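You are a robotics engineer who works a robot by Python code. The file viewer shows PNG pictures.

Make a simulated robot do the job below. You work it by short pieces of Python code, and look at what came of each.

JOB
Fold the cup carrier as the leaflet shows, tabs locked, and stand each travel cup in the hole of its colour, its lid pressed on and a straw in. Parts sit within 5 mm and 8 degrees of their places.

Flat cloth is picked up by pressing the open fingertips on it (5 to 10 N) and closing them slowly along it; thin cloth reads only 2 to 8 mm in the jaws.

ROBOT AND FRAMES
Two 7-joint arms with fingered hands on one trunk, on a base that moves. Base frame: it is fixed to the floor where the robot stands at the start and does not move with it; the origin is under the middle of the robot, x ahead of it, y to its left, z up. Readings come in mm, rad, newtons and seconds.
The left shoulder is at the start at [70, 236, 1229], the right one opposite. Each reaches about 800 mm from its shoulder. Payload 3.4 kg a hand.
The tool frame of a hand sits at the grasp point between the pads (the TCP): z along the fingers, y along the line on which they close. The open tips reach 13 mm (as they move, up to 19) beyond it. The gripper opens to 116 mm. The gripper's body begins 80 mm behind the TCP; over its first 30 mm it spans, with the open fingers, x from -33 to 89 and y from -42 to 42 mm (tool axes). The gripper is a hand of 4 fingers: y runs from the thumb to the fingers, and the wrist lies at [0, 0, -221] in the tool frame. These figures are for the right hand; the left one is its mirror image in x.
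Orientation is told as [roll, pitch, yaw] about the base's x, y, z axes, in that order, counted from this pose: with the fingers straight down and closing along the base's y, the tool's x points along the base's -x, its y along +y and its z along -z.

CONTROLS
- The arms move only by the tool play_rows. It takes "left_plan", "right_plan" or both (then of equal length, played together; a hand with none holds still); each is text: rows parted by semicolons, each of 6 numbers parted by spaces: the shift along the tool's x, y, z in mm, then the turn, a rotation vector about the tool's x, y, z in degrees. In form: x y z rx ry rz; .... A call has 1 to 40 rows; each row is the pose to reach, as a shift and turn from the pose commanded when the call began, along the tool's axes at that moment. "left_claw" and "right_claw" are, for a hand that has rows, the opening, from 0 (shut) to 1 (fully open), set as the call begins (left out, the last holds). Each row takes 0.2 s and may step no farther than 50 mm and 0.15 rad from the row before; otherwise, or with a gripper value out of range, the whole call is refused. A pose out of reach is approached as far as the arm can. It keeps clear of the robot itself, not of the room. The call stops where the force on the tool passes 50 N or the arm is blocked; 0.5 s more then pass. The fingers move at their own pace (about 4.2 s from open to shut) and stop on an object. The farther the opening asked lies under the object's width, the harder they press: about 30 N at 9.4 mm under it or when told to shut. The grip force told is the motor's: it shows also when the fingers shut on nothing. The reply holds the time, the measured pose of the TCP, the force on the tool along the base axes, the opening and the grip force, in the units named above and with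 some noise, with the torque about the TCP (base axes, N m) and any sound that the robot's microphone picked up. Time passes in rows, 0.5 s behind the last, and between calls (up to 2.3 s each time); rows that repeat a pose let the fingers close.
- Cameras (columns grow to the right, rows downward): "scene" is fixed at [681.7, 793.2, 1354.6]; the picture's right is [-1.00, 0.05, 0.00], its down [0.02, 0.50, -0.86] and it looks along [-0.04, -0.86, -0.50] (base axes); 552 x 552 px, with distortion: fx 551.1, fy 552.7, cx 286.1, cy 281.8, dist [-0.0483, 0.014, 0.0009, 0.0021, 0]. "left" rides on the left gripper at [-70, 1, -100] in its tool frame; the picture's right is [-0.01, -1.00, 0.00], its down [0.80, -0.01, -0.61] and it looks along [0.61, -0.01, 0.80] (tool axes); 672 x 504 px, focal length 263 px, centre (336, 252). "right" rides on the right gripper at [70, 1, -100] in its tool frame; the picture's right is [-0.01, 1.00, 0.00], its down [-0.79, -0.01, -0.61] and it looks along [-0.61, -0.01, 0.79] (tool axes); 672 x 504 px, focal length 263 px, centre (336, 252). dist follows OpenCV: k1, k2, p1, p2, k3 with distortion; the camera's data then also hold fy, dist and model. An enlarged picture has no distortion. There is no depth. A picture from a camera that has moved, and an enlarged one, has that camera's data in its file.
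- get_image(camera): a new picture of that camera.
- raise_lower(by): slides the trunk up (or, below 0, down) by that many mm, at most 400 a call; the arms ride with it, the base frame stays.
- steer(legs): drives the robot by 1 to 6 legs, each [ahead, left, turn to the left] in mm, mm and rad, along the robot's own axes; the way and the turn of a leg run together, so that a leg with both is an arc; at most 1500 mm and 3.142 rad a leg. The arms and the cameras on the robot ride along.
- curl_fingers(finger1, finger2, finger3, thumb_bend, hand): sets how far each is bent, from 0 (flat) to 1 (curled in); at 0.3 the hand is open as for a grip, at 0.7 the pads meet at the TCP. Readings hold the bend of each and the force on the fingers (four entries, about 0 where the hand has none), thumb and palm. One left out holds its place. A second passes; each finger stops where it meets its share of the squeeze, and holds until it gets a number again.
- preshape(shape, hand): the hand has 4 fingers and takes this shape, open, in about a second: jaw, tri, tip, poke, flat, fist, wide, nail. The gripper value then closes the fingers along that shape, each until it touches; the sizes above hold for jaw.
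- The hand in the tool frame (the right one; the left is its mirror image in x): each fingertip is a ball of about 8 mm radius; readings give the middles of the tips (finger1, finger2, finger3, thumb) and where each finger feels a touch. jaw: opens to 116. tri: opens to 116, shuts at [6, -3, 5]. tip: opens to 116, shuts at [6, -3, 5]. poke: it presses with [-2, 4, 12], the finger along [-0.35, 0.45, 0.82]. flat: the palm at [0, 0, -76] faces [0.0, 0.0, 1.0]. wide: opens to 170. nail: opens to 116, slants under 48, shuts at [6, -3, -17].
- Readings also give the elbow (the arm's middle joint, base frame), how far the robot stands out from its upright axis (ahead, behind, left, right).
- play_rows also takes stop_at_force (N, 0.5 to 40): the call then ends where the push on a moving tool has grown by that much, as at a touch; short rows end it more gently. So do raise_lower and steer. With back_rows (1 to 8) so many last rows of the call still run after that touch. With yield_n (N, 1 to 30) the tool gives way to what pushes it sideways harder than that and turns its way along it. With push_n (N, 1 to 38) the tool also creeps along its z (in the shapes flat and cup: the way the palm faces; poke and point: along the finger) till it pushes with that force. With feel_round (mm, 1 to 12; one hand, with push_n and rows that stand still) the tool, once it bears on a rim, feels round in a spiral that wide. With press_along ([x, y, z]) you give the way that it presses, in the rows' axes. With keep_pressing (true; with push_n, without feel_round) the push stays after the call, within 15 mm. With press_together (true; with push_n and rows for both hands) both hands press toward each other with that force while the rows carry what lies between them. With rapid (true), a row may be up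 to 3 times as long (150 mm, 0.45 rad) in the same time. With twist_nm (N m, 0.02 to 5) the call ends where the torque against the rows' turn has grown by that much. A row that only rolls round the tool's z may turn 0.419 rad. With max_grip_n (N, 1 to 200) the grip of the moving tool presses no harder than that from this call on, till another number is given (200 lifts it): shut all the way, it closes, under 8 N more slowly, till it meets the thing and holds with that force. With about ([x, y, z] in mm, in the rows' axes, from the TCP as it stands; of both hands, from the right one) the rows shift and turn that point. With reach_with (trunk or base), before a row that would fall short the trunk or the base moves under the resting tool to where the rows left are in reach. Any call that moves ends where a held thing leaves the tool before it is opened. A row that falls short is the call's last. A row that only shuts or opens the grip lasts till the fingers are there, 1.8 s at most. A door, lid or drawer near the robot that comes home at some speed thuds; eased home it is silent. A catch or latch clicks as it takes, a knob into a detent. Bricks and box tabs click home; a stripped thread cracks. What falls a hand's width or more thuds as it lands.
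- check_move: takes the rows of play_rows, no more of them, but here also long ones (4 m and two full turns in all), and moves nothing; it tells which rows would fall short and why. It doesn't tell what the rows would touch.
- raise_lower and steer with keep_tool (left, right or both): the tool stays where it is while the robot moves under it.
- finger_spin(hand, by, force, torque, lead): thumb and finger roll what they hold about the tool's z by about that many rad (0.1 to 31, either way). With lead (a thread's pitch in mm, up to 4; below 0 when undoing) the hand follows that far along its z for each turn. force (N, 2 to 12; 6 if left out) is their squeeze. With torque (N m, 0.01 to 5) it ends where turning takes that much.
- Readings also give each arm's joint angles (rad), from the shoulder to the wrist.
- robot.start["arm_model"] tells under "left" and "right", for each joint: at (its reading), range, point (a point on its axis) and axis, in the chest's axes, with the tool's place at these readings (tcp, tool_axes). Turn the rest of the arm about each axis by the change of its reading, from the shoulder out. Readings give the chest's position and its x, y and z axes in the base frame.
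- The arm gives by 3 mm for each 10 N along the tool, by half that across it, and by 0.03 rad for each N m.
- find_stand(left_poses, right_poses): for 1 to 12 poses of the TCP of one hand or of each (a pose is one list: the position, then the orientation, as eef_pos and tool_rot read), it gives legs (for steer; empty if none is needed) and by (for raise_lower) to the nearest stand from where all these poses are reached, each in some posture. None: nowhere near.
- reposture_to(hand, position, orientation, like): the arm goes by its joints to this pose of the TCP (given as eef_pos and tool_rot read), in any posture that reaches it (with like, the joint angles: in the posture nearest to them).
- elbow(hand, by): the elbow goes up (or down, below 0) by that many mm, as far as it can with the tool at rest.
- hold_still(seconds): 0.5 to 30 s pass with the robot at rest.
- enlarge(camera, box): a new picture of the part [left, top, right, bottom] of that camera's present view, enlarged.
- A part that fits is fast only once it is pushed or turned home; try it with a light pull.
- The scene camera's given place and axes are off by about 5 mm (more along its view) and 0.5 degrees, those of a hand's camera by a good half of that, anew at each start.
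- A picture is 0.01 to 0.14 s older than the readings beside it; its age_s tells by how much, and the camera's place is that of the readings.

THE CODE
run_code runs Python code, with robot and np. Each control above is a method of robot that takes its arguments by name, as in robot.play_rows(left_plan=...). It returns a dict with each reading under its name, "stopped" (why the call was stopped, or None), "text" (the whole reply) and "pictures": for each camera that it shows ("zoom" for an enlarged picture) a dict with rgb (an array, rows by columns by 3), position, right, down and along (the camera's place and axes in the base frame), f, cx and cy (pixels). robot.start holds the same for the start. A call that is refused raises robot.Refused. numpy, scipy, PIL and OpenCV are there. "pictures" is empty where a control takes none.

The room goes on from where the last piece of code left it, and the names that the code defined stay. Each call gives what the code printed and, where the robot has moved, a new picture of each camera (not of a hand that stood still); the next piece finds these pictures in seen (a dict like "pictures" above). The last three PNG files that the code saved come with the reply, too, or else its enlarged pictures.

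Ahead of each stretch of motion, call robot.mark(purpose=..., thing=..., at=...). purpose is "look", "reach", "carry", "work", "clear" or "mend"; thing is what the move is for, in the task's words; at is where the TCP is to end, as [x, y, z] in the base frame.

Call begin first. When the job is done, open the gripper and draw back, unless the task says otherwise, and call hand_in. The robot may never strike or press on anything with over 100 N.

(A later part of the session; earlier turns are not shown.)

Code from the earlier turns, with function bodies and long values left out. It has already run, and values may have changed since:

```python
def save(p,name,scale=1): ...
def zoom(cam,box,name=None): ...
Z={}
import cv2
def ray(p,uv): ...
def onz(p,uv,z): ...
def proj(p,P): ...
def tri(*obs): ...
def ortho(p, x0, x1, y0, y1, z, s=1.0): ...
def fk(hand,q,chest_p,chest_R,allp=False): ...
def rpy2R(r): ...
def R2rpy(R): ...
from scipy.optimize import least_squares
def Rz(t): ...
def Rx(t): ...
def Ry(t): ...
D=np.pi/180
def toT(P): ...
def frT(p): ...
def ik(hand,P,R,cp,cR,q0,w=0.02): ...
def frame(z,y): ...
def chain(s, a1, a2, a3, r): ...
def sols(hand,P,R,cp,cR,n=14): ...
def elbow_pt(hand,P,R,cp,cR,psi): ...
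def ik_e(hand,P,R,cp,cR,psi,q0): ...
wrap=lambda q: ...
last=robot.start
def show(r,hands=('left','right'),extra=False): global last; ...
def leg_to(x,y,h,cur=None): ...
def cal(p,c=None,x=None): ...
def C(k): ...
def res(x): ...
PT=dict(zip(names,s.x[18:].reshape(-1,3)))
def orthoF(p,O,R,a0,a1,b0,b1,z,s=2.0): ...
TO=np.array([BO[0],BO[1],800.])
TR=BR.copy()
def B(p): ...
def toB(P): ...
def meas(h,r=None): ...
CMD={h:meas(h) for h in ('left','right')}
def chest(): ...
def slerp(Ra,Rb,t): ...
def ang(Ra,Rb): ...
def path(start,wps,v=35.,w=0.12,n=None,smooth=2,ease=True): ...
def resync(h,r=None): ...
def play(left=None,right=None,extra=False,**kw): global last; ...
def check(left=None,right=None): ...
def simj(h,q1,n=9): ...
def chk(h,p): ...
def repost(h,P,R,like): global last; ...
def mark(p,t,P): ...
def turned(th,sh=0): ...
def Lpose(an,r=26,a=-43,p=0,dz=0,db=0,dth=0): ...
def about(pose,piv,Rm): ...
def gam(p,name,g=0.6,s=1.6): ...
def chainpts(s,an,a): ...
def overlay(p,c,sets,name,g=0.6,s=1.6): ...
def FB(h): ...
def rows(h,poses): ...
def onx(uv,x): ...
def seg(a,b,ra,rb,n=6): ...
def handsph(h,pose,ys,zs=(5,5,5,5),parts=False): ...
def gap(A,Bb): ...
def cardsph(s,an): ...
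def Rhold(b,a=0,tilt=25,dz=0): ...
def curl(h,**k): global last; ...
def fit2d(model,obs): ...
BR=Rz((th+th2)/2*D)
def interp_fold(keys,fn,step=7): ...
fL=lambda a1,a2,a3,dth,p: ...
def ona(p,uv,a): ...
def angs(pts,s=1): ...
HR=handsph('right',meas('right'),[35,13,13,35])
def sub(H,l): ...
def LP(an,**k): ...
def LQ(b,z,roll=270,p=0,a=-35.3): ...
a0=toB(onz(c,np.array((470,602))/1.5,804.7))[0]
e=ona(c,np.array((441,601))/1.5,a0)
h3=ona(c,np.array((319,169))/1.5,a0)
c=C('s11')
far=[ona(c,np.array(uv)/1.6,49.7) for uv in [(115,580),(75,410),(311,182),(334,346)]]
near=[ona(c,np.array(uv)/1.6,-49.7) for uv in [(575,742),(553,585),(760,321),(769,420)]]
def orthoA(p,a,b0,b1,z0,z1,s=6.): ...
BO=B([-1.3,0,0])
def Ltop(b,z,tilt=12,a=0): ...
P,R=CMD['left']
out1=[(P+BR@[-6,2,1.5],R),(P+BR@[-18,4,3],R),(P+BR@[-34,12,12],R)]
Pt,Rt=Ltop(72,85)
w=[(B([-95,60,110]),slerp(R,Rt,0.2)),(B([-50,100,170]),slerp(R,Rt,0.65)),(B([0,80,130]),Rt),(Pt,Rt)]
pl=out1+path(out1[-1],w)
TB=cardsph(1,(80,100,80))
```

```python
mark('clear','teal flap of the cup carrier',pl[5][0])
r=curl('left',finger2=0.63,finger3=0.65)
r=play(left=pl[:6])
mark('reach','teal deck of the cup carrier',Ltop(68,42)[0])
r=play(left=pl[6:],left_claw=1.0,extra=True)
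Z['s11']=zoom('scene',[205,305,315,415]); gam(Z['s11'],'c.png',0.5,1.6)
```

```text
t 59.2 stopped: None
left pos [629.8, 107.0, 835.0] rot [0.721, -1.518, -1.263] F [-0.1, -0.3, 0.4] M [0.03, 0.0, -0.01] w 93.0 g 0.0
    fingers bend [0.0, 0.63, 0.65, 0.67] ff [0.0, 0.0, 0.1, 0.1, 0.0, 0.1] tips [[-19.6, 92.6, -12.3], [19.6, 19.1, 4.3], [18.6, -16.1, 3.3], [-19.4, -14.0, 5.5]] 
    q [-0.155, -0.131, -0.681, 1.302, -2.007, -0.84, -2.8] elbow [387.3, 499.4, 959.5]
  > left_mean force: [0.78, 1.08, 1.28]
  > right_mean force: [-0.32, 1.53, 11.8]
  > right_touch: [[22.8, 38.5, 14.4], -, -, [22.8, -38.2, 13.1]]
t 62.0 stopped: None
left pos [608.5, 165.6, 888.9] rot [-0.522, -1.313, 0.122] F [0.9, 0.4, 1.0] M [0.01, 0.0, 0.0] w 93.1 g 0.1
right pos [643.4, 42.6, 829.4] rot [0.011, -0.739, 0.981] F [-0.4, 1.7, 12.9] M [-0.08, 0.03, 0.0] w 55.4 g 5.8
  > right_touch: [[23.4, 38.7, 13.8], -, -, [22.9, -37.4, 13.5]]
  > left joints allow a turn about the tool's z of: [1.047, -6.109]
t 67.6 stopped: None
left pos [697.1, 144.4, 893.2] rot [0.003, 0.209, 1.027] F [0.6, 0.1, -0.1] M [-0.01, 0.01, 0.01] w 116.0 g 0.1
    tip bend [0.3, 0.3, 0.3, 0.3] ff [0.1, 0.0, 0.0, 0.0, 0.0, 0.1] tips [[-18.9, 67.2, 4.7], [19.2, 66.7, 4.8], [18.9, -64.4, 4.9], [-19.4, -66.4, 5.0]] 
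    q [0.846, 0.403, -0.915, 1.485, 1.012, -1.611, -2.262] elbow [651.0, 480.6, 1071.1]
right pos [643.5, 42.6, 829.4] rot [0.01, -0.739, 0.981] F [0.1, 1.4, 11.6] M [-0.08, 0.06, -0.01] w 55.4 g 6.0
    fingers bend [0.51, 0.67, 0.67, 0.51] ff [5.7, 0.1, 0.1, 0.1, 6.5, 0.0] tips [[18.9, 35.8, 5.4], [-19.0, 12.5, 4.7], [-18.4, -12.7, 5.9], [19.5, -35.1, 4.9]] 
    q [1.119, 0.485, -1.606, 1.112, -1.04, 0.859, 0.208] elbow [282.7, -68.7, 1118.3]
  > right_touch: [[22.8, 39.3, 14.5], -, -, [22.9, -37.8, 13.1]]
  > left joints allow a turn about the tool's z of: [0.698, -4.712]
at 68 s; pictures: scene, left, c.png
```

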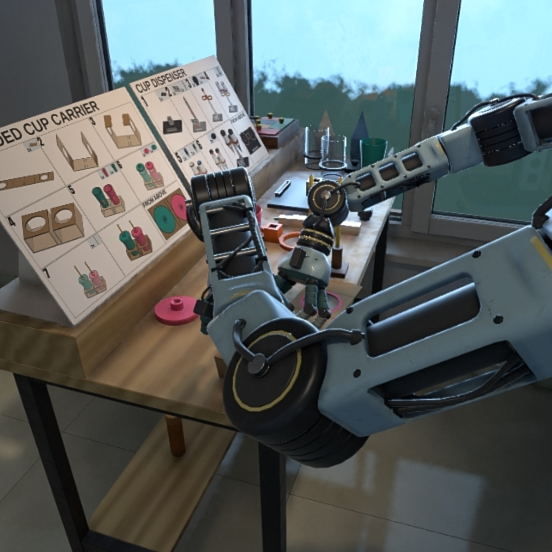

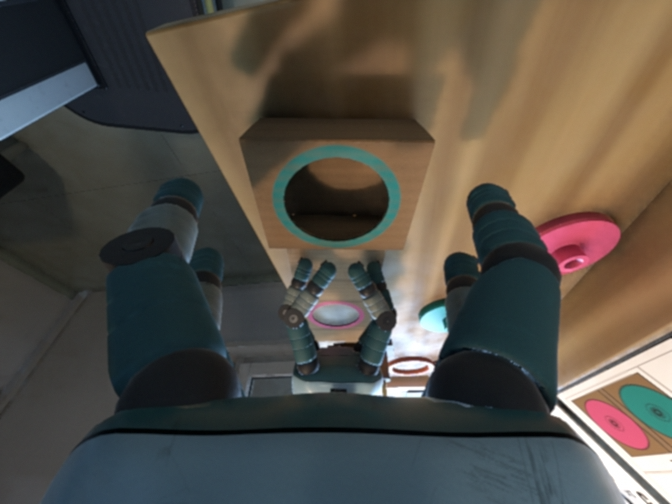

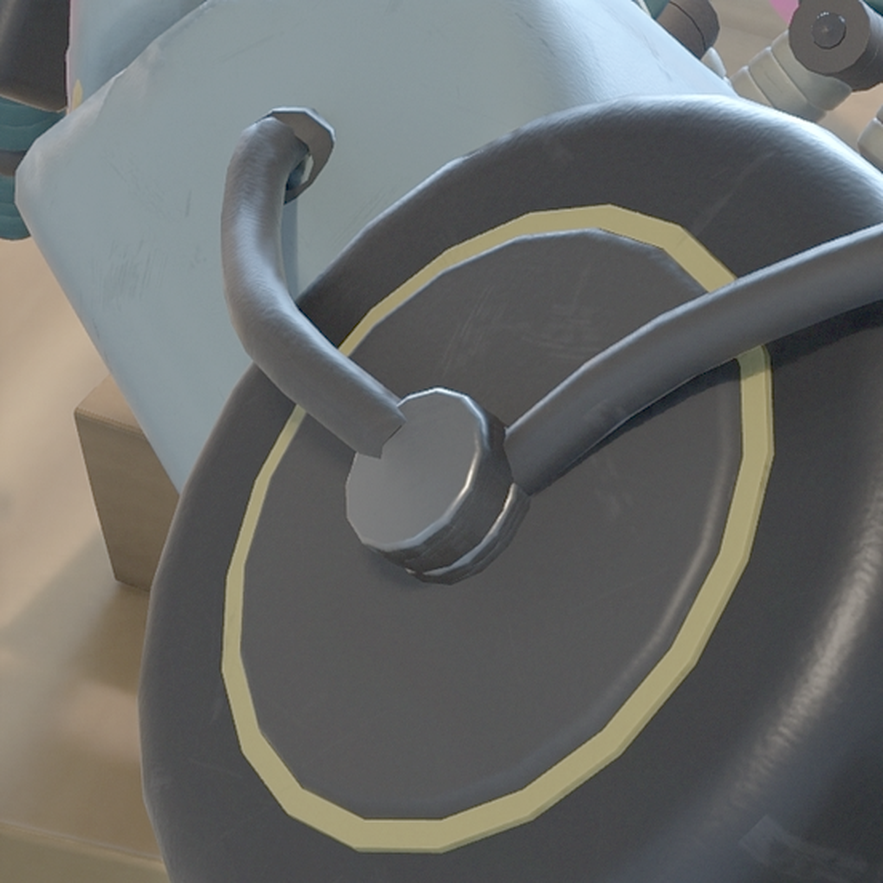

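```python
c=cal(seen['left'],'l')
print([toB(onz(c,uv,803.2+46.5)).round(1) for uv in [(240,140),(434,141),(268,247),(404,249)]])
print([toB(onz(c,uv,803.2-1.5)).round(1) for uv in [(262,118),(412,119)]])
pl=path(CMD['left'],[Ltop(67,42)],v=14)
r=play(left=pl,stop_at_force=None) if False else play(left=pl)
if abs(np.array(r['left_ft_force'])).max()<2.5:
    r=play(left=[pl[-1]]*4,left_claw=0.7,max_grip_n=12,extra=True); print(FB('left'),FB('right'))
    P,R=meas('left'); print([toB(P+R@t).round(1) for t in last['left_fingertips']])
```

```text
[array([-50. , 100.3,  46.5]), array([ 46.3, 101.8,  46.5]), array([-50.2,  20.7,  46.5]), array([48.6, 21.1, 46.5])]
[array([-50. ,  91.2,  -1.5]), array([46.3, 92.6, -1.5])]
t 69.2 stopped: None
left pos [694.7, 139.7, 851.7] rot [0.003, 0.208, 1.027] F [-0.2, -0.1, 0.4] M [0.02, 0.03, 0.0] w 116.0 g 0.0
right pos [643.5, 42.6, 829.4] rot [0.011, -0.739, 0.981] F [0.0, 0.7, 13.0] M [-0.1, 0.07, 0.03] w 55.4 g 6.3
  > right_touch: [[22.4, 39.2, 14.1], -, -, [23.5, -38.4, 13.2]]
  > left joints allow a turn about the tool's z of: [0.698, -4.538]
t 70.8 stopped: None
left pos [695.4, 140.8, 850.9] rot [0.004, 0.214, 1.029] F [1.2, -0.3, 1.2] M [-0.08, 0.09, -0.02] w 97.6 g 11.5
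    tip bend [0.37, 0.38, 0.37, 0.37] ff [10.2, 8.3, 8.9, 0.1, 11.2, 0.0] tips [[-19.3, 55.3, 4.9], [19.1, 54.5, 5.8], [19.5, -55.0, 4.9], [-18.9, -54.6, 5.7]] 
    q [0.803, 0.375, -0.951, 1.401, 0.972, -1.513, -2.3] elbow [644.7, 477.6, 1059.7]
right pos [643.5, 42.6, 829.4] rot [0.011, -0.739, 0.983] F [-0.7, 0.9, 12.3] M [-0.08, 0.06, 0.0] w 55.4 g 6.0
    fingers bend [0.51, 0.67, 0.67, 0.51] ff [5.8, 0.0, 0.0, 0.0, 6.5, 0.1] tips [[18.9, 35.8, 5.4], [-19.0, 12.5, 4.7], [-18.4, -12.7, 5.9], [19.5, -35.1, 4.9]] 
    q [1.119, 0.485, -1.606, 1.112, -1.04, 0.859, 0.208] elbow [282.7, -68.7, 1118.3]
  > left_mean force: [0.78, -0.43, 0.64]
  > left_touch: [[-19.1, 49.5, 1.7], [18.0, 50.2, 8.1], [17.9, -50.6, 6.6], [-18.7, -49.6, 1.1]]
  > right_mean force: [-0.98, 0.79, 12.24]
  > right_touch: [[23.0, 39.4, 15.0], -, -, [22.6, -38.1, 13.7]]
  > left joints allow a turn about the tool's z of: [0.698, -4.538]
(array([0.89 , 0.037, 0.64 ]), array([-0.115,  0.035, -0.02 ])) (array([-1.248,  0.167, 12.24 ]), array([-0.1 ,  0.01,  0.  ]))
[array([-55.2,  85.5,  39. ]), array([-54.3,  47.8,  46.3]), array([55.2, 47.9, 46.8]), array([54.7, 85.3, 37.9])]
at 71 s; pictures: scene, left
```

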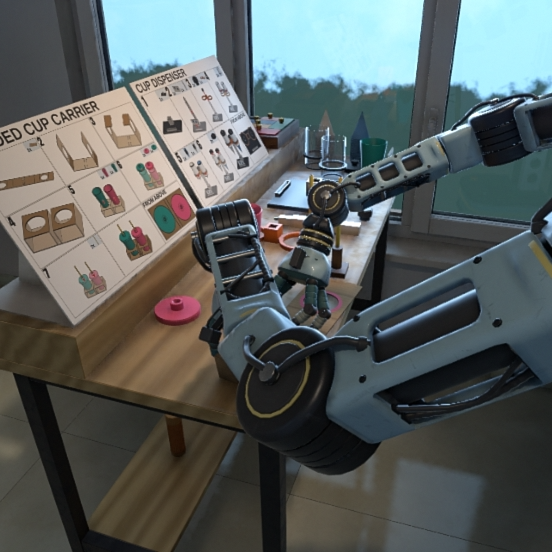

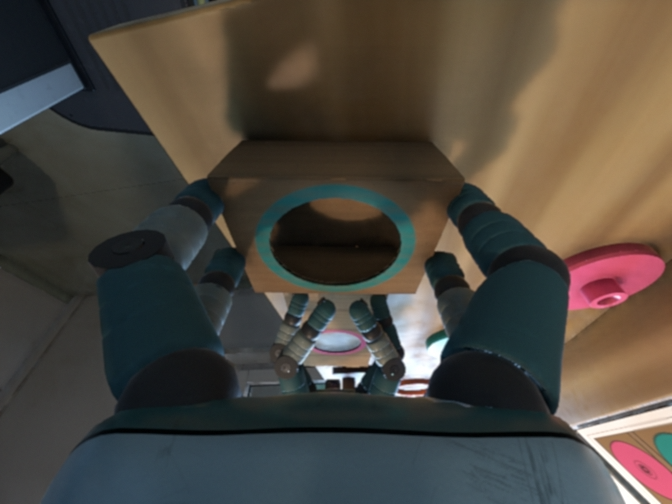

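```python
P,R=CMD['left']
pl=[(P+BR@[0,-d,0.08*d],R) for d in (1.5,3,4.5,6,7.5,9,9,9,9)]
mark('work','teal box of the cup carrier: set it square',pl[-1][0])
r=play(left=pl,stop_at_force=6,extra=True); print(FB('left'),FB('right'))
P,R=meas('left'); print([toB(P+R@t).round(1) for t in last['left_fingertips']])
Z['r11']=zoom('right',[260,180,430,307]); gam(Z['r11'],'b.png',0.6,1.5)
Z['s11']=zoom('scene',[205,305,315,415]); gam(Z['s11'],'c.png',0.5,1.6)
```

```text
t 72.3 stopped: stopped in row 5 (left hand): the force on the tool changed by as much as was asked; the commanded pose now lies on the row's line, as far along as the tool got
left pos [694.6, 139.1, 851.6] rot [0.006, 0.212, 1.029] F [0.2, 1.5, 2.8] M [-0.07, 0.05, 0.02] w 97.0 g 11.6
    tip bend [0.37, 0.38, 0.38, 0.37] ff [10.8, 9.2, 9.2, 0.1, 10.7, 0.0] tips [[-18.8, 56.2, 5.4], [18.9, 55.3, 4.5], [19.2, -54.7, 6.4], [-18.9, -54.6, 5.7]] 
    q [0.806, 0.372, -0.951, 1.398, 0.97, -1.515, -2.299] elbow [641.0, 476.3, 1059.1]
right pos [642.8, 42.2, 828.0] rot [0.01, -0.737, 0.983] F [-0.2, 0.9, 2.4] M [-0.08, -0.02, -0.01] w 53.5 g 1.6
    fingers bend [0.52, 0.67, 0.67, 0.52] ff [0.2, 0.0, 0.2, 0.0, 2.8, 0.0] tips [[19.0, 34.3, 5.4], [-19.0, 12.5, 4.7], [-18.4, -12.7, 5.9], [19.5, -35.1, 4.9]] 
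    q [1.122, 0.487, -1.607, 1.115, -1.044, 0.859, 0.211] elbow [284.4, -68.2, 1115.3]
  > left_touch: [[-18.6, 50.1, 0.3], [16.8, 50.1, 8.1], [17.6, -50.1, 7.4], [-18.9, -49.2, 0.8]]
  > right_touch: [-, -, -, [23.5, -37.5, 13.8]]
  > left joints allow a turn about the tool's z of: [0.698, -4.538]
  > stopped in row 5 (left hand): the force on the tool changed by as much as was asked; the commanded pose now lies on the row's line, as far along as the tool got
(array([-0.608,  1.386,  2.8  ]), array([-0.086,  0.006,  0.02 ])) (array([-0.638,  0.665,  2.4  ]), array([-0.058, -0.059, -0.01 ]))
[array([-56. ,  83.1,  39.5]), array([-54.9,  46.4,  48.3]), array([55.1, 46. , 45.9]), array([54.8, 83.4, 38.5])]
at 72 s; pictures: scene, b.png, c.png
```

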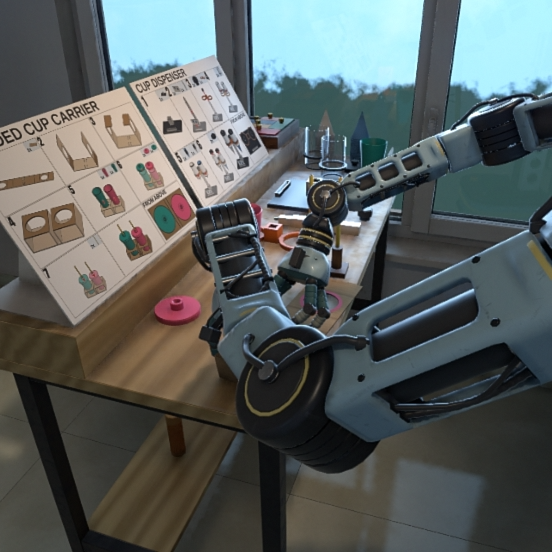

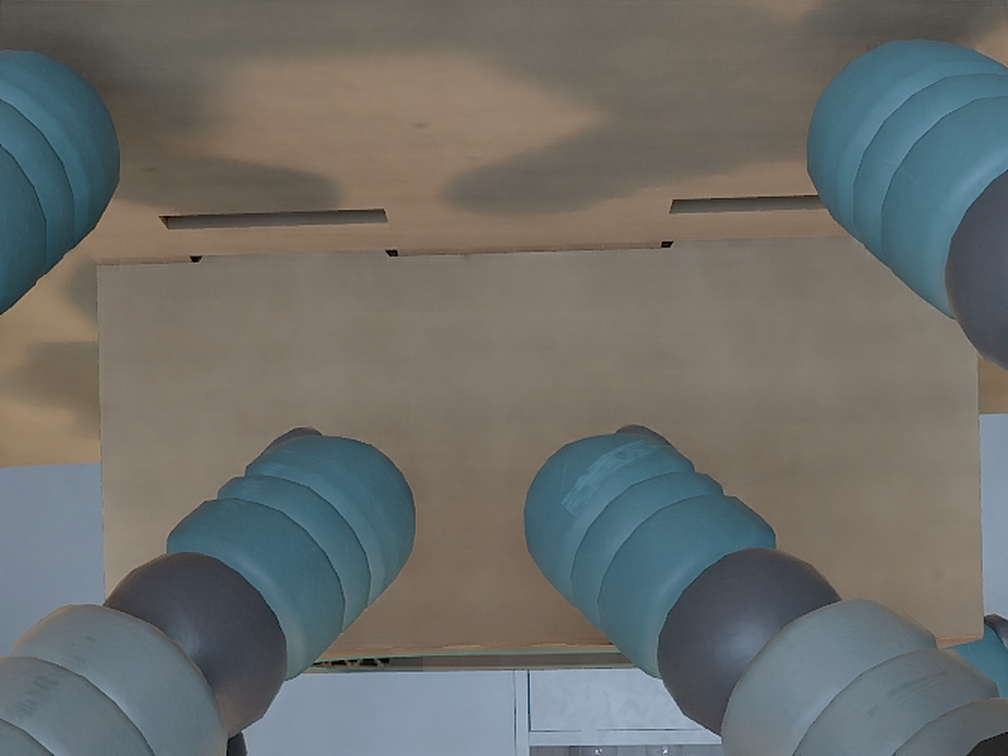

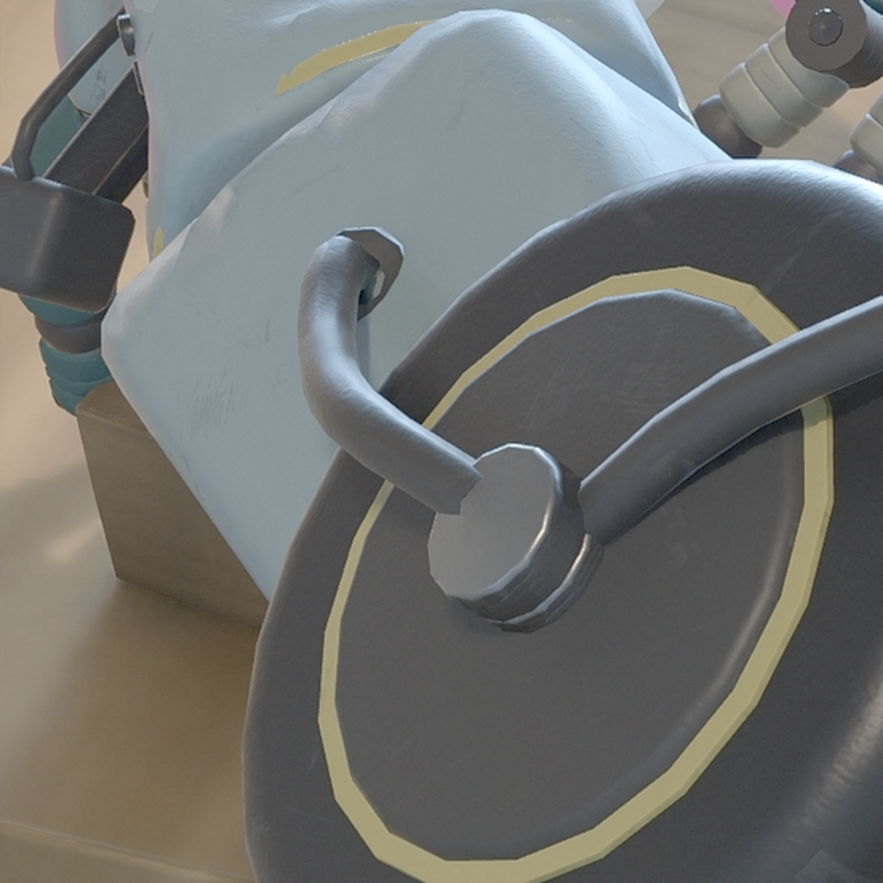

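```python
resync('right'); resync('left')
BO=B([0,-0.7,0])
BO1,BR1=BO.copy(),BR.copy()
pivL=B([0,64,0]); SH=BR@[0,10,0]; TW=-4.5*D
BO=pivL+Rz(TW)@(BO1-pivL)+SH; BR=Rz(TW)@BR1; BO2,BR2=BO.copy(),BR.copy()
print('near edge',toT(B([-49.7,-202,0])),toT(B([-49.7,-240,0])),'far corner',toT(B([49.7,-263,0])),'centre',toT(BO),'robot',toB(chest()[0]))
def RQ(b,z,roll,p=0,yaw=0,a=-44):
    R=BR@Rx(-roll*D)@Ry(yaw*D)@frame([np.cos(p*D),-np.sin(p*D),0],[0,0,1]); return B([a,b,z])-R@np.array([-19,0,4.]),R
def RP(an,r=24,dth=0,p=0,yaw=0,a=-44,dz=0):
    b,z=chain(-1,*an,r); return RQ(b,z+dz,sum(an)+dth,p,yaw,a)
print('final z axis',BR.T@RP((90,90,90),yaw=22)[1][:,2])
cp,cR=chest()
keysR=[RP((0,0,0)),RP((60,0,0)),RP((120,0,0)),RP((85,30,40),dth=20,p=-8),RP((80,45,80),dth=30,p=-8),RP((75,45,125),dth=30),RP((90,90,90),dth=10,yaw=22)]
for psi in (40,65):
  for q0 in ([0.1,0.66,-0.88,1.33,-1.7,-0.8,2.5],):
    q=np.array(q0)
    for f in keysR:
        q,e,d=ik_e('right',*f,cp,cR,psi*D,q); print(psi,q,round(e,1),round(d))
print(last['right_joint angles'])
```

```text
near edge [-117.748 -188.386    3.2  ] [-127.561 -225.097    3.2  ] far corner [ -37.472 -272.985    3.2  ] centre [-17.571  -6.071   3.2  ] robot [-507.172  -16.551  425.5  ]
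final z axis [0.927 0.375 0.   ]
40 [-0.265  0.424 -0.576  1.511 -2.004 -0.744  2.376] 0.0 460
40 [-0.312  0.418 -0.63   1.967 -1.556 -0.721  0.68 ] 0.0 368
40 [-0.148  0.089 -0.87   1.707 -1.65  -0.872 -0.488] 0.0 423
40 [-0.148  0.103 -0.877  1.77  -1.589 -1.017 -1.522] 0.0 410
40 [-0.147  0.069 -0.859  1.614 -1.851 -0.968 -2.319] 0.0 441
40 [-0.177  0.156 -0.833  1.764 -1.634 -0.844 -3.175] 0.0 412
40 [-0.152  0.197 -0.759  1.583 -1.912 -0.42  -2.866] 0.0 447
65 [-0.007  0.644 -1.015  1.51  -1.615 -1.019  2.289] 0.0 460
65 [ 0.013  0.677 -1.021  1.967 -1.324 -1.063  0.737] 0.0 368
65 [ 0.15   0.266 -1.194  1.707 -1.356 -1.183 -0.463] 0.0 423
65 [ 0.16   0.284 -1.196  1.77  -1.308 -1.335 -1.48 ] 0.0 410
65 [ 0.136  0.24  -1.191  1.614 -1.515 -1.265 -2.356] 0.0 441
65 [ 0.128  0.347 -1.17   1.764 -1.351 -1.162 -3.145] 0.0 412
65 [ 0.122  0.388 -1.133  1.583 -1.52  -0.711 -2.945] 0.0 447
[1.122, 0.487, -1.607, 1.115, -1.044, 0.859, 0.211]
at 72 s; pictures: none, as the robot has not moved
```

```python
P,R=CMD['right']
up=(P+BR@[-10,-12,45],R)
pre=RP((0,0,0),a=-95,dz=3)
keysR=[RP((0,0,0)),RP((60,0,0)),RP((120,0,0)),RP((85,30,40),dth=20,p=-8),RP((70,40,80),dth=30,p=-8),RP((65,38,125),dth=30,p=-5),RP((85,75,100),dth=10,yaw=15),RP((90,90,90),dth=10,yaw=22)]
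for f1,f2 in [(0.25,0.75),(0.1,0.6),(0.4,0.9)]:
    w=[up,(B([-90,-130,130]),slerp(R,pre[1],f1)),(B([-150,-215,60]),slerp(R,pre[1],f2)),pre]
    pr=path(CMD['right'],w); print(len(pr),chk('right',pr+keysR))
qq,e,d=ik_e('right',*RP((0,0,0),a=-110,dz=110),cp,cR,55*D,np.array([-0.2,0.66,-0.88,1.6,-1.7,-0.8,2.3])); print(qq)
simj('right',qq)
```

```text
25 right hand would fall short: row 29, 30, 31, 32, 33 (row 29: joint 5, 7 at its end (1 is at the shoulder); short by 32.0 mm and 1.012 rad; another posture of the arm reaches the last pose; with reach_with the robot looks for a place from which the rows are in reach)
26 right hand would fall short: row 30, 31, 32, 33, 34 (row 30: joint 5, 7 at its end (1 is at the shoulder); short by 32.0 mm and 1.012 rad; another posture of the arm reaches the last pose; with reach_with the robot looks for a place from which the rows are in reach)
25 right hand would fall short: row 29, 30, 31, 32, 33 (row 29: joint 5, 7 at its end (1 is at the shoulder); short by 32.0 mm and 1.012 rad; another posture of the arm reaches the last pose; with reach_with the robot looks for a place from which the rows are in reach)
[-0.494  0.775 -0.645  2.115 -1.607 -0.917  1.978]
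[-17. -61.  31.] [ -49. -206.  195.] [-314. -295.  317.]
[-32. -22.   5.] [ -94. -180.  147.] [-343. -297.  279.]
[-45.   1.  -4.] [-141. -160.  114.] [-379. -297.  247.]
[-56.   5.  -1.] [-189. -144.   93.] [-420. -296.  223.]
[-68. -10.  10.] [-236. -135.   83.] [-463. -294.  208.]
[-84. -42.  27.] [-280. -130.   80.] [-508. -292.  202.]
[-108.  -88.   49.] [-323. -128.   85.] [-552. -290.  205.]
[-142. -139.   77.] [-363. -130.   96.] [-593. -289.  216.]
[-185. -190.  113.] [-399. -133.  113.] [-630. -289.  235.]
at 72 s; pictures: scene
```

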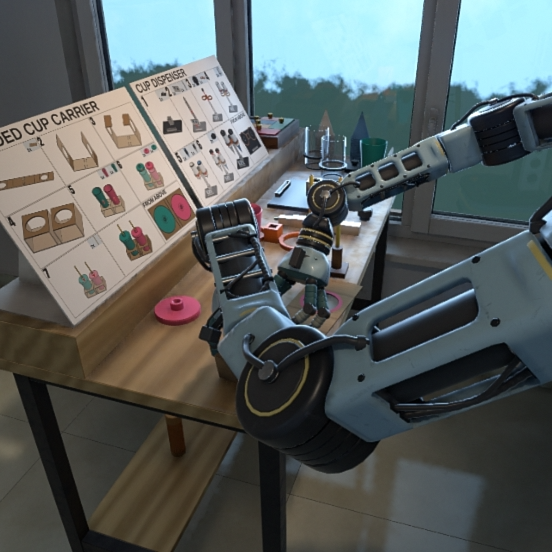

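```python
def cur_psi(h):
    cp,cR=chest(); q=np.array(last[h+'_joint angles']); P,R,pts=fk(h,q,cp,cR,True)
    ps=np.arange(0,180); return ps[np.argmin([np.linalg.norm(elbow_pt(h,P,R,cp,cR,x*D)[0]-pts[3]) for x in ps])]
def wristpath(h,posfn,qend,psi0,psi1,n=24,tw=lambda t:t,tp=lambda t:t):
    cp,cR=chest(); qs=np.array(last[h+'_joint angles']); q=qs.copy(); out=[]
    for t in np.linspace(0,1,n+1)[1:]:
        w=qs[4:]+(qend[4:]-qs[4:])*tw(t); Pd=posfn(t); psi=(psi0+(psi1-psi0)*tp(t))*D
        def f(x):
            p,r,pts=fk(h,np.r_[x,w],cp,cR,True); return np.r_[p-Pd,(pts[3]-elbow_pt(h,p,r,cp,cR,psi)[0])*0.05]
        q=np.r_[least_squares(f,q[:4]).x,w]; out.append((Pd,fk(h,q,cp,cR)[1]))
    return out
def bez(*P):
    from math import comb
    n=len(P)-1; return lambda t: sum(comb(n,k)*t**k*(1-t)**(n-k)*np.asarray(P[k]) for k in range(n+1))
ps0=cur_psi('right'); print(ps0)
posfn=bez(P,P+BR@[-10,-30,140],B([-190,-225,120]),pre[0])
good=[]
for ps1 in (50,65,80):
    qe,e,d=ik_e('right',*pre,cp,cR,ps1*D,np.array([-0.2,0.66,-0.88,1.6,-1.7,-0.8,2.3]))
    for g in (0.5,1,2):
        pr=wristpath('right',posfn,qe,ps0,ps1,22,tp=lambda t:t**g); pr[-1]=pre
        t=chk('right',pr+keysR); print(ps1,g,t[:150])
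        if t.startswith('every'): good.append(pr)
```

```text
92
50 0.5 right hand would fall short: row 25 (row 25: the arm would meet the robot's body; short by 65.0 mm and 0.559 rad; another posture of the arm reaches t
50 1 right hand would fall short: row 24, 26, 27, 28, 29, 30 (row 24: the arm would meet the robot's body; short by 22.0 mm and 0.192 rad; another posture 
50 2 every row is in reach
65 0.5 every row is in reach
65 1 every row is in reach
65 2 every row is in reach
80 0.5 every row is in reach
80 1 every row is in reach
80 2 every row is in reach
at 72 s; pictures: scene
```

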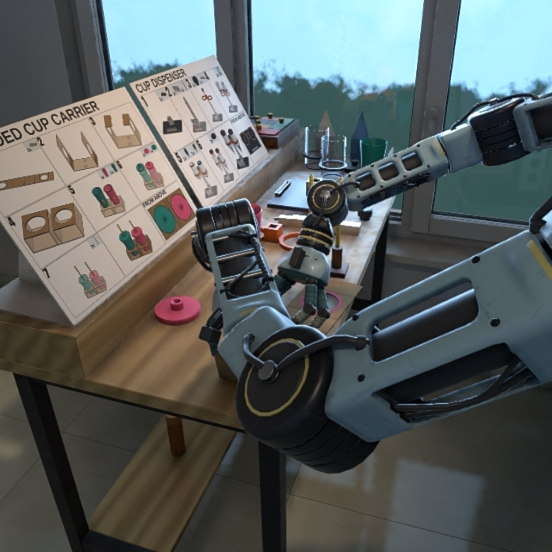

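```python
qe,e,d=ik_e('right',*pre,cp,cR,75*D,np.array([-0.2,0.66,-0.88,1.6,-1.7,-0.8,2.3]))
pr=wristpath('right',posfn,qe,ps0,75,22); pr[-1]=pre
def straws(): 
    S=sum([seg([PT[k][0],PT[k][1],802],PT[k],12,4,25) for k in ('st1','st2')],[]); return np.array(S),np.array(['straw']*len(S))
def tablegap(H):
    S=H[0]; T=(S[:,:3]-TO)@TR; d=np.stack([-92-T[:,0],T[:,1]-131,T[:,2]-2],1); return round(float((np.linalg.norm(np.maximum(d,0),axis=1)+np.minimum(d.max(1),0)-S[:,3]).min()),1)
prev=CMD['right']; ok=True
for f in pr:
    H=handsph('right',f,[30]*4); print(round(ang(prev[1],f[1]),2),gap(H,straws())[0],tablegap(H),end=' | '); ok&=ang(prev[1],f[1])<0.15 and gap(H,straws())[0]>15 and tablegap(H)>8; prev=f
t=chk('right',pr+keysR); print(t,ok)
PL,RL=CMD['left']; PL=PL+[0,0,0.6]
pl=[(PL,RL)]*3
for u in np.linspace(0,1,7)[1:]:
    u=u*u*(3-2*u); a_,b_=about((PL,RL),pivL,Rz(TW*u)); pl.append((a_+SH*u,b_))
pl+=[pl[-1]]*2+[(pl[-1][0]-[0,0,d],pl[-1][1]) for d in (1.5,3)]
if ok and t.startswith('every'):
    mark('reach','pink end flap of the cup carrier',RP((0,0,0))[0])
    r=play(left=pl,right=pr,right_claw=0.25,extra=True); print(FB('left'))
```

```text
0.1 56.4 18.3 | 0.1 58.9 33.5 | 0.11 67.5 46.9 | 0.12 81.2 57.1 | 0.12 99.0 64.8 | 0.13 118.3 70.4 | 0.13 133.0 73.9 | 0.13 130.5 75.5 | 0.14 128.1 75.7 | 0.14 130.0 77.1 | 0.14 135.7 80.0 | 0.14 144.4 84.0 | 0.14 154.5 88.5 | 0.14 158.8 92.8 | 0.14 161.7 96.2 | 0.13 164.6 97.3 | 0.13 166.6 96.8 | 0.13 167.3 95.3 | 0.13 165.7 91.3 | 0.13 161.5 84.2 | 0.12 155.2 74.3 | 0.12 146.7 60.6 | every row is in reach True
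t 78.0 stopped: None
left pos [698.4, 145.9, 852.2] rot [-0.001, 0.211, 0.946] F [-0.4, -2.2, 7.4] M [-0.02, 0.07, 0.08] w 97.2 g 12.1
    tip bend [0.37, 0.38, 0.37, 0.37] ff [10.9, 9.5, 9.6, 0.0, 11.5, 0.0] tips [[-18.8, 56.2, 5.4], [18.9, 55.3, 4.5], [19.2, -54.7, 6.4], [-18.9, -54.6, 5.7]] 
    q [0.81, 0.391, -0.955, 1.391, 0.997, -1.511, -2.393] elbow [640.4, 478.0, 1062.3]
right pos [451.6, -27.7, 807.0] rot [1.57, 0.0, -2.199] F [-0.3, -0.2, 0.1] M [0.04, -0.04, 0.02] w 29.5 g 0.1
    jaw bend [0.6, 0.6, 0.6, 0.6] ff [0.0, 0.0, 0.1, 0.1, 0.1, 0.0] tips [[18.5, 23.5, 4.5], [-19.1, 22.3, 3.8], [-18.7, -22.1, 5.3], [18.8, -23.2, 5.0]] 
    q [-0.586, -0.166, 0.047, 1.62, -0.248, 0.55, 0.099] elbow [80.0, 255.5, 990.0]
  > left_touch: [[-19.1, 50.3, 0.3], [18.3, 48.9, 6.8], [18.0, -51.2, 7.2], [-18.7, -49.5, 0.2]]
  > left joints allow a turn about the tool's z of: [0.698, -4.887]
  > right joints allow a turn about the tool's z of: [3.84, 0.0]
(array([ 0.961, -2.019,  7.4  ]), array([-0.057,  0.045,  0.08 ]))
at 78 s; pictures: scene, right, left
```

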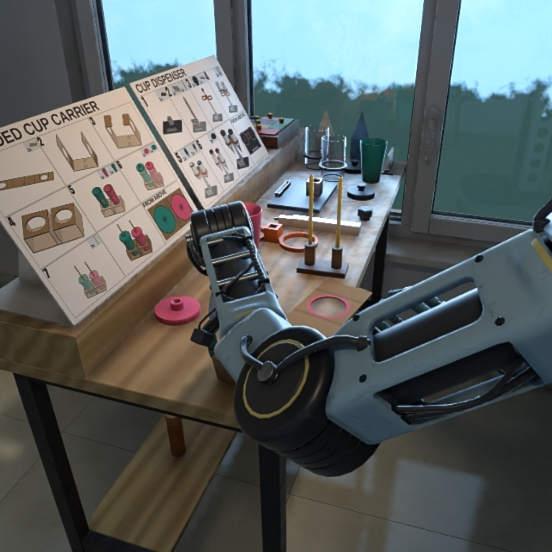

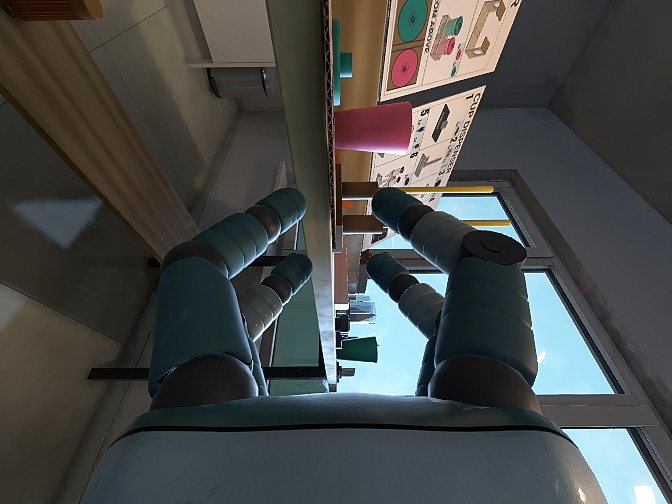

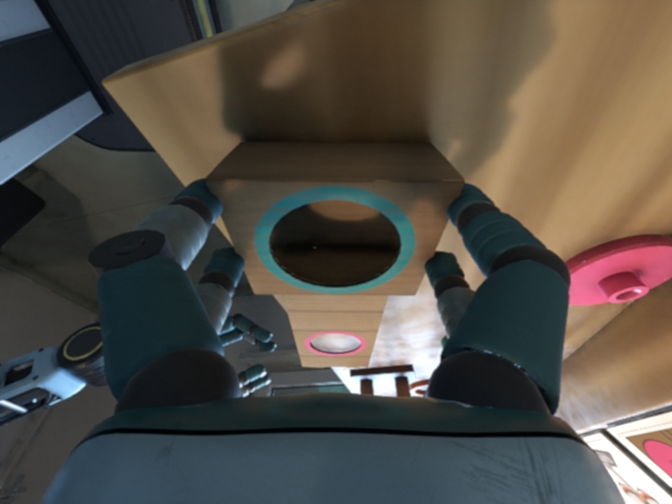

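```python
cp,cR=chest()
Z['s12']=zoom('scene',[280,260,390,370]); Z['l12']=zoom('left',[240,270,430,410]); Z['r12']=zoom('right',[280,170,400,290])
gam(orthoF(C('s12'),BO,BR,-80,80,-290,-80,1.5,4),'a.png',0.7,1)
gam(orthoF(C('l12'),BO,BR,-80,80,-290,-50,1.5,4),'b.png',0.9,1)
overlay(Z['r12'],'r',[chainpts(-1,(0,0,0),-49.7)],'c.png',0.7,1.5)
print(chk('right',keysR))
fR=lambda a1,a2,a3,dth,p,yaw: RP((a1,a2,a3),dth=dth,p=p,yaw=yaw)
KR=[(0,0,0,0,0,0),(120,0,0,0,0,0),(85,30,40,20,-8,0),(70,40,80,30,-8,0),(65,38,125,30,-5,0),(85,75,100,10,0,15),(90,90,90,10,0,22)]
fine=interp_fold(KR,fR,step=10); print(len(fine),chk('right',fine))
qq,e,d=ik_e('right',*pre,cp,cR,45*D,np.array([-0.2,0.66,-0.88,1.6,-1.7,-0.8,2.3])); print(qq)
simj('right',qq)
```

```text
right hand would fall short: row 4, 5, 6, 7, 8 (row 4: joint 5, 7 at its end (1 is at the shoulder); short by 32.0 mm and 0.925 rad; another posture of the arm reaches the last pose; with reach_with the robot looks for a place from which the rows are in reach)
33 right hand would fall short: row 14, 15, 16, 17, 18, 19, 20, 21, 22, 23, 24, 25, 26, 27, 28, 29, 30, 31, 32, 33 (row 14: joint 5, 7 at its end (1 is at the shoulder); short by 6.0 mm and 0.192 rad; another posture of the arm reaches the last pose; with reach_with the robot looks for a place from which the rows are in reach)
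[-0.375  0.506 -0.632  1.608 -1.973 -0.851  2.352]
[-173. -193.    9.] [-387. -135.    8.] [-620.  -60.  189.]
[-157. -155.  -23.] [-375. -134.   11.] [-621.  -81.  183.]
[-156. -133.  -55.] [-366. -132.   14.] [-620. -103.  180.]
[-162. -131.  -81.] [-361. -130.   15.] [-619. -124.  177.]
[-168. -145.  -95.] [-359. -128.   16.] [-618. -146.  177.]
[-171. -167.  -92.] [-361. -128.   15.] [-616. -168.  178.]
[-170. -188.  -72.] [-366. -128.   13.] [-613. -189.  180.]
[-168. -198.  -37.] [-374. -131.   10.] [-611. -210.  185.]
[-170. -194.    6.] [-384. -137.    6.] [-608. -231.  191.]
at 78 s; pictures: scene, a.png, b.png, c.png
```

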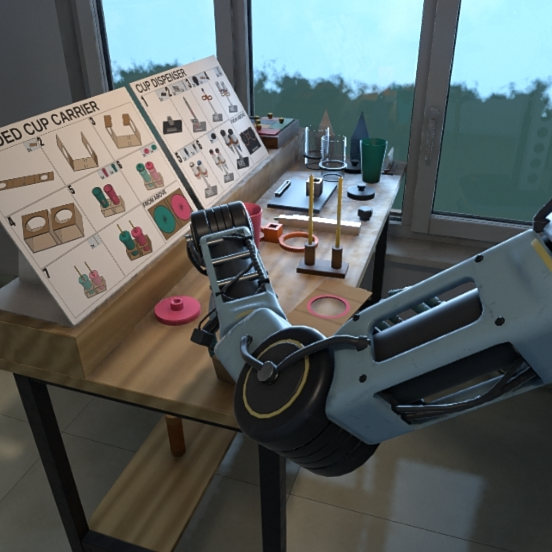

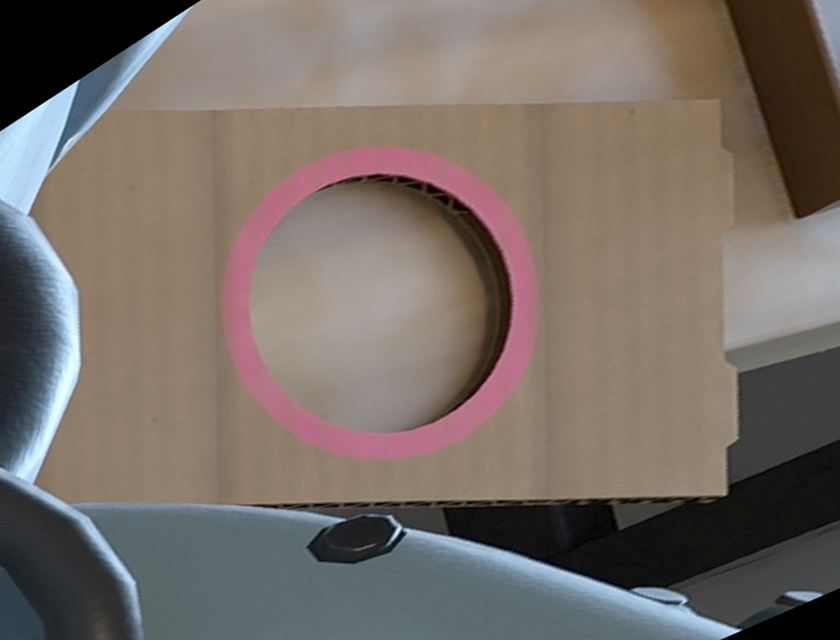

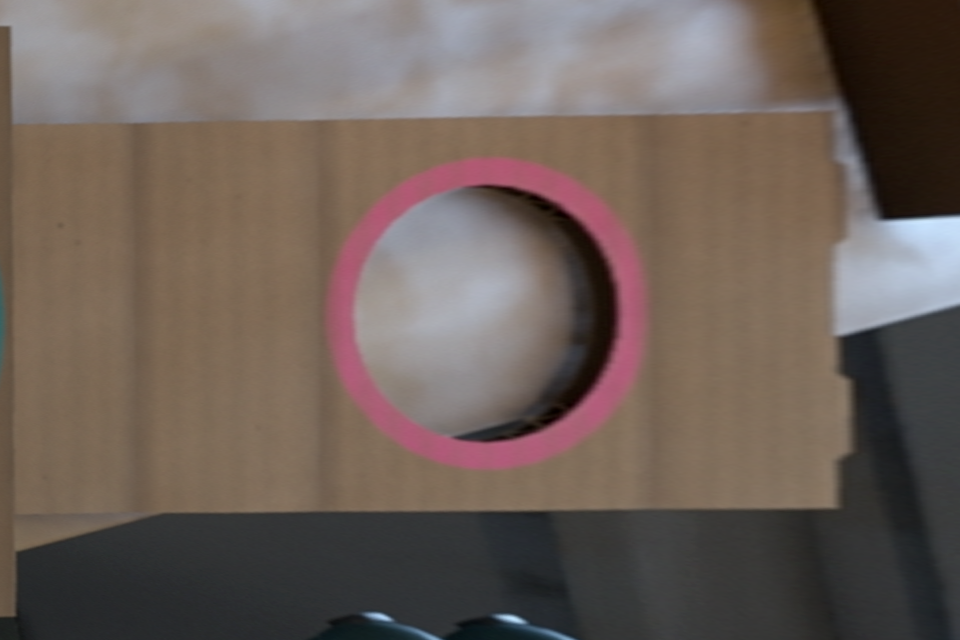

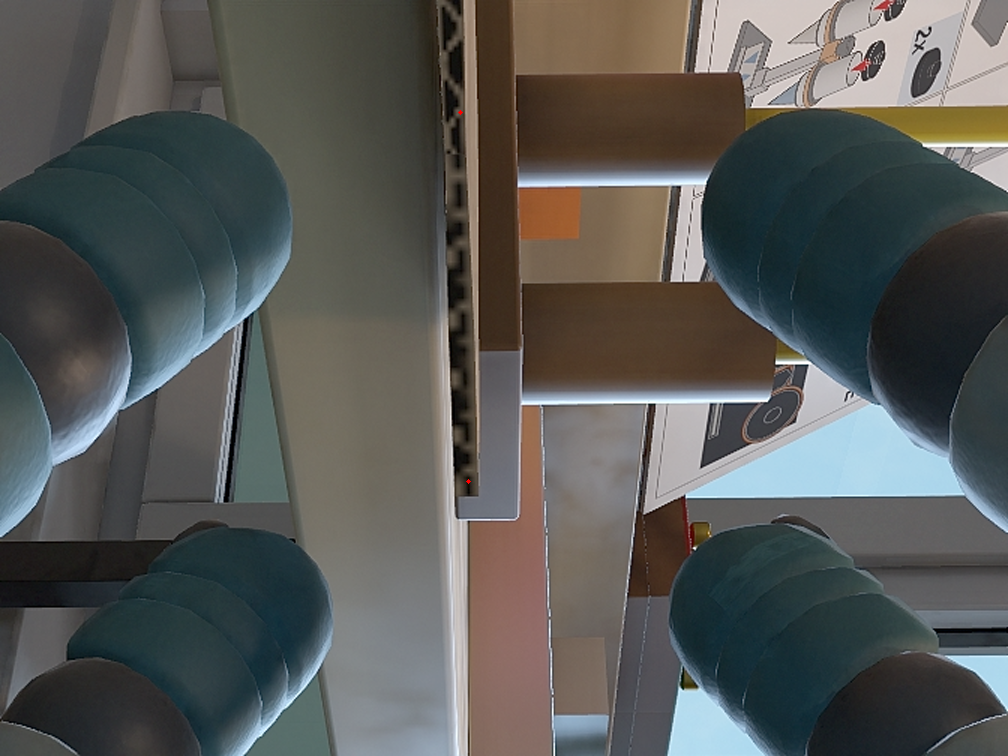

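```python
BR=Rz(0.7*D)@BR
pre2=RP((0,0,0),a=-105,dz=15)
qq,e,d=ik_e('right',*pre2,cp,cR,55*D,qq); print(qq)
mark('reach','pink end flap of the cup carrier',RP((0,0,0))[0])
try:
    r=repost('right',*pre2,qq)
    fine=interp_fold(KR,fR,step=10); print(chk('right',[RP((0,0,0))]+fine))
except robot.Refused as ex: print(ex)
```

```text
[-0.318  0.639 -0.776  1.68  -1.813 -0.951  2.283]
t 81.0 stopped: None
right pos [444.5, -25.5, 818.2] rot [1.568, -0.001, -2.181] F [-0.6, 0.1, -0.2] M [-0.01, -0.04, -0.01] w 29.4 g 0.1
    jaw bend [0.6, 0.6, 0.6, 0.6] ff [0.0, 0.1, 0.0, 0.0, 0.1, 0.1] tips [[18.5, 23.5, 4.5], [-19.1, 22.3, 3.8], [-18.7, -22.1, 5.3], [18.8, -23.2, 5.0]] 
    q [-0.321, 0.654, -0.787, 1.695, -1.803, -0.963, 2.276] elbow [23.9, 55.1, 1004.1]
  > left_touch: [[-19.3, 50.1, -0.3], [18.2, 49.6, 6.9], [17.9, -49.7, 6.9], [-19.9, -48.9, -0.3]]
err [ 0.038 -0.756  0.   ] 0.0034720465282848
every row is in reach
at 81 s; pictures: scene, right
```

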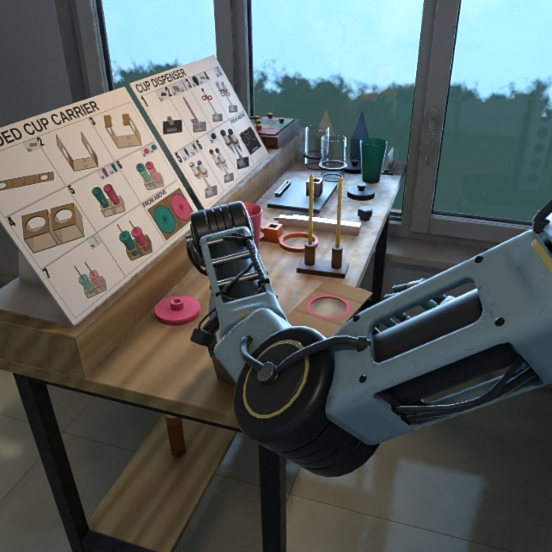

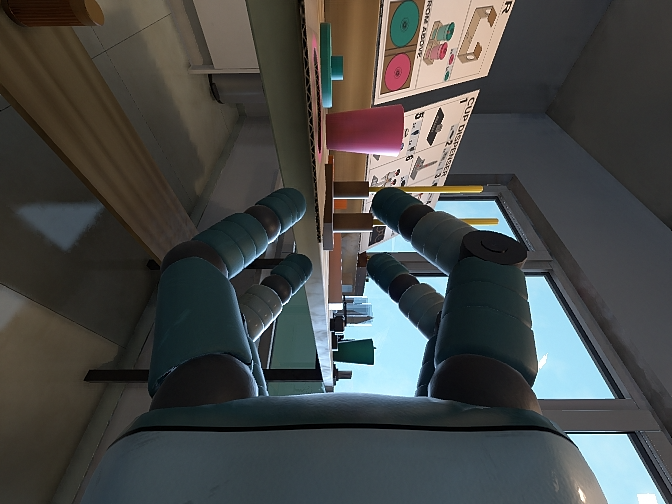

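```python
pr=path(CMD['right'],[RP((0,0,0),a=-70,dz=1),RP((0,0,0),a=-42.7)],v=18)
r=play(right=pr,right_claw=0.12,extra=True)
Z['l12']=zoom('left',[260,310,360,385]); Z['r12']=zoom('right',[260,170,440,320])
gam(Z['l12'],'a.png',0.8,1.5)
overlay(Z['r12'],'r',[chainpts(-1,(0,0,0),-49.7)],'c.png',0.6,1.5)
```

```text
t 82.5 stopped: None
left pos [698.4, 146.0, 852.2] rot [-0.001, 0.211, 0.946] F [-0.5, -0.3, 7.2] M [-0.03, 0.1, 0.02] w 97.2 g 12.3
    tip bend [0.37, 0.38, 0.37, 0.37] ff [10.9, 9.8, 9.5, 0.0, 11.3, 0.1] tips [[-18.8, 56.2, 5.4], [18.9, 55.3, 4.5], [19.2, -54.7, 6.4], [-18.9, -54.6, 5.7]] 
    q [0.81, 0.393, -0.955, 1.395, 0.997, -1.515, -2.391] elbow [644.4, 478.8, 1057.8]
right pos [495.2, -60.4, 803.3] rot [1.568, -0.003, -2.181] F [-0.4, -0.2, -0.2] M [0.02, -0.01, -0.01] w 14.0 g 0.0
    jaw bend [0.66, 0.65, 0.66, 0.65] ff [0.1, 0.0, 0.0, 0.0, 0.0, 0.0] tips [[19.4, 15.3, 5.2], [-19.1, 14.6, 5.7], [-19.1, -14.1, 4.4], [19.5, -14.9, 5.4]] 
    q [-0.141, 0.56, -0.789, 1.513, -1.787, -0.869, 2.318] elbow [68.4, 50.6, 983.3]
  > left_touch: [[-19.0, 50.4, 0.1], [17.9, 50.3, 6.4], [18.2, -49.7, 7.2], [-19.6, -48.8, -0.5]]
  > right joints allow a turn about the tool's z of: [0.698, -5.76]
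at 82 s; pictures: scene, right, a.png, c.png
```

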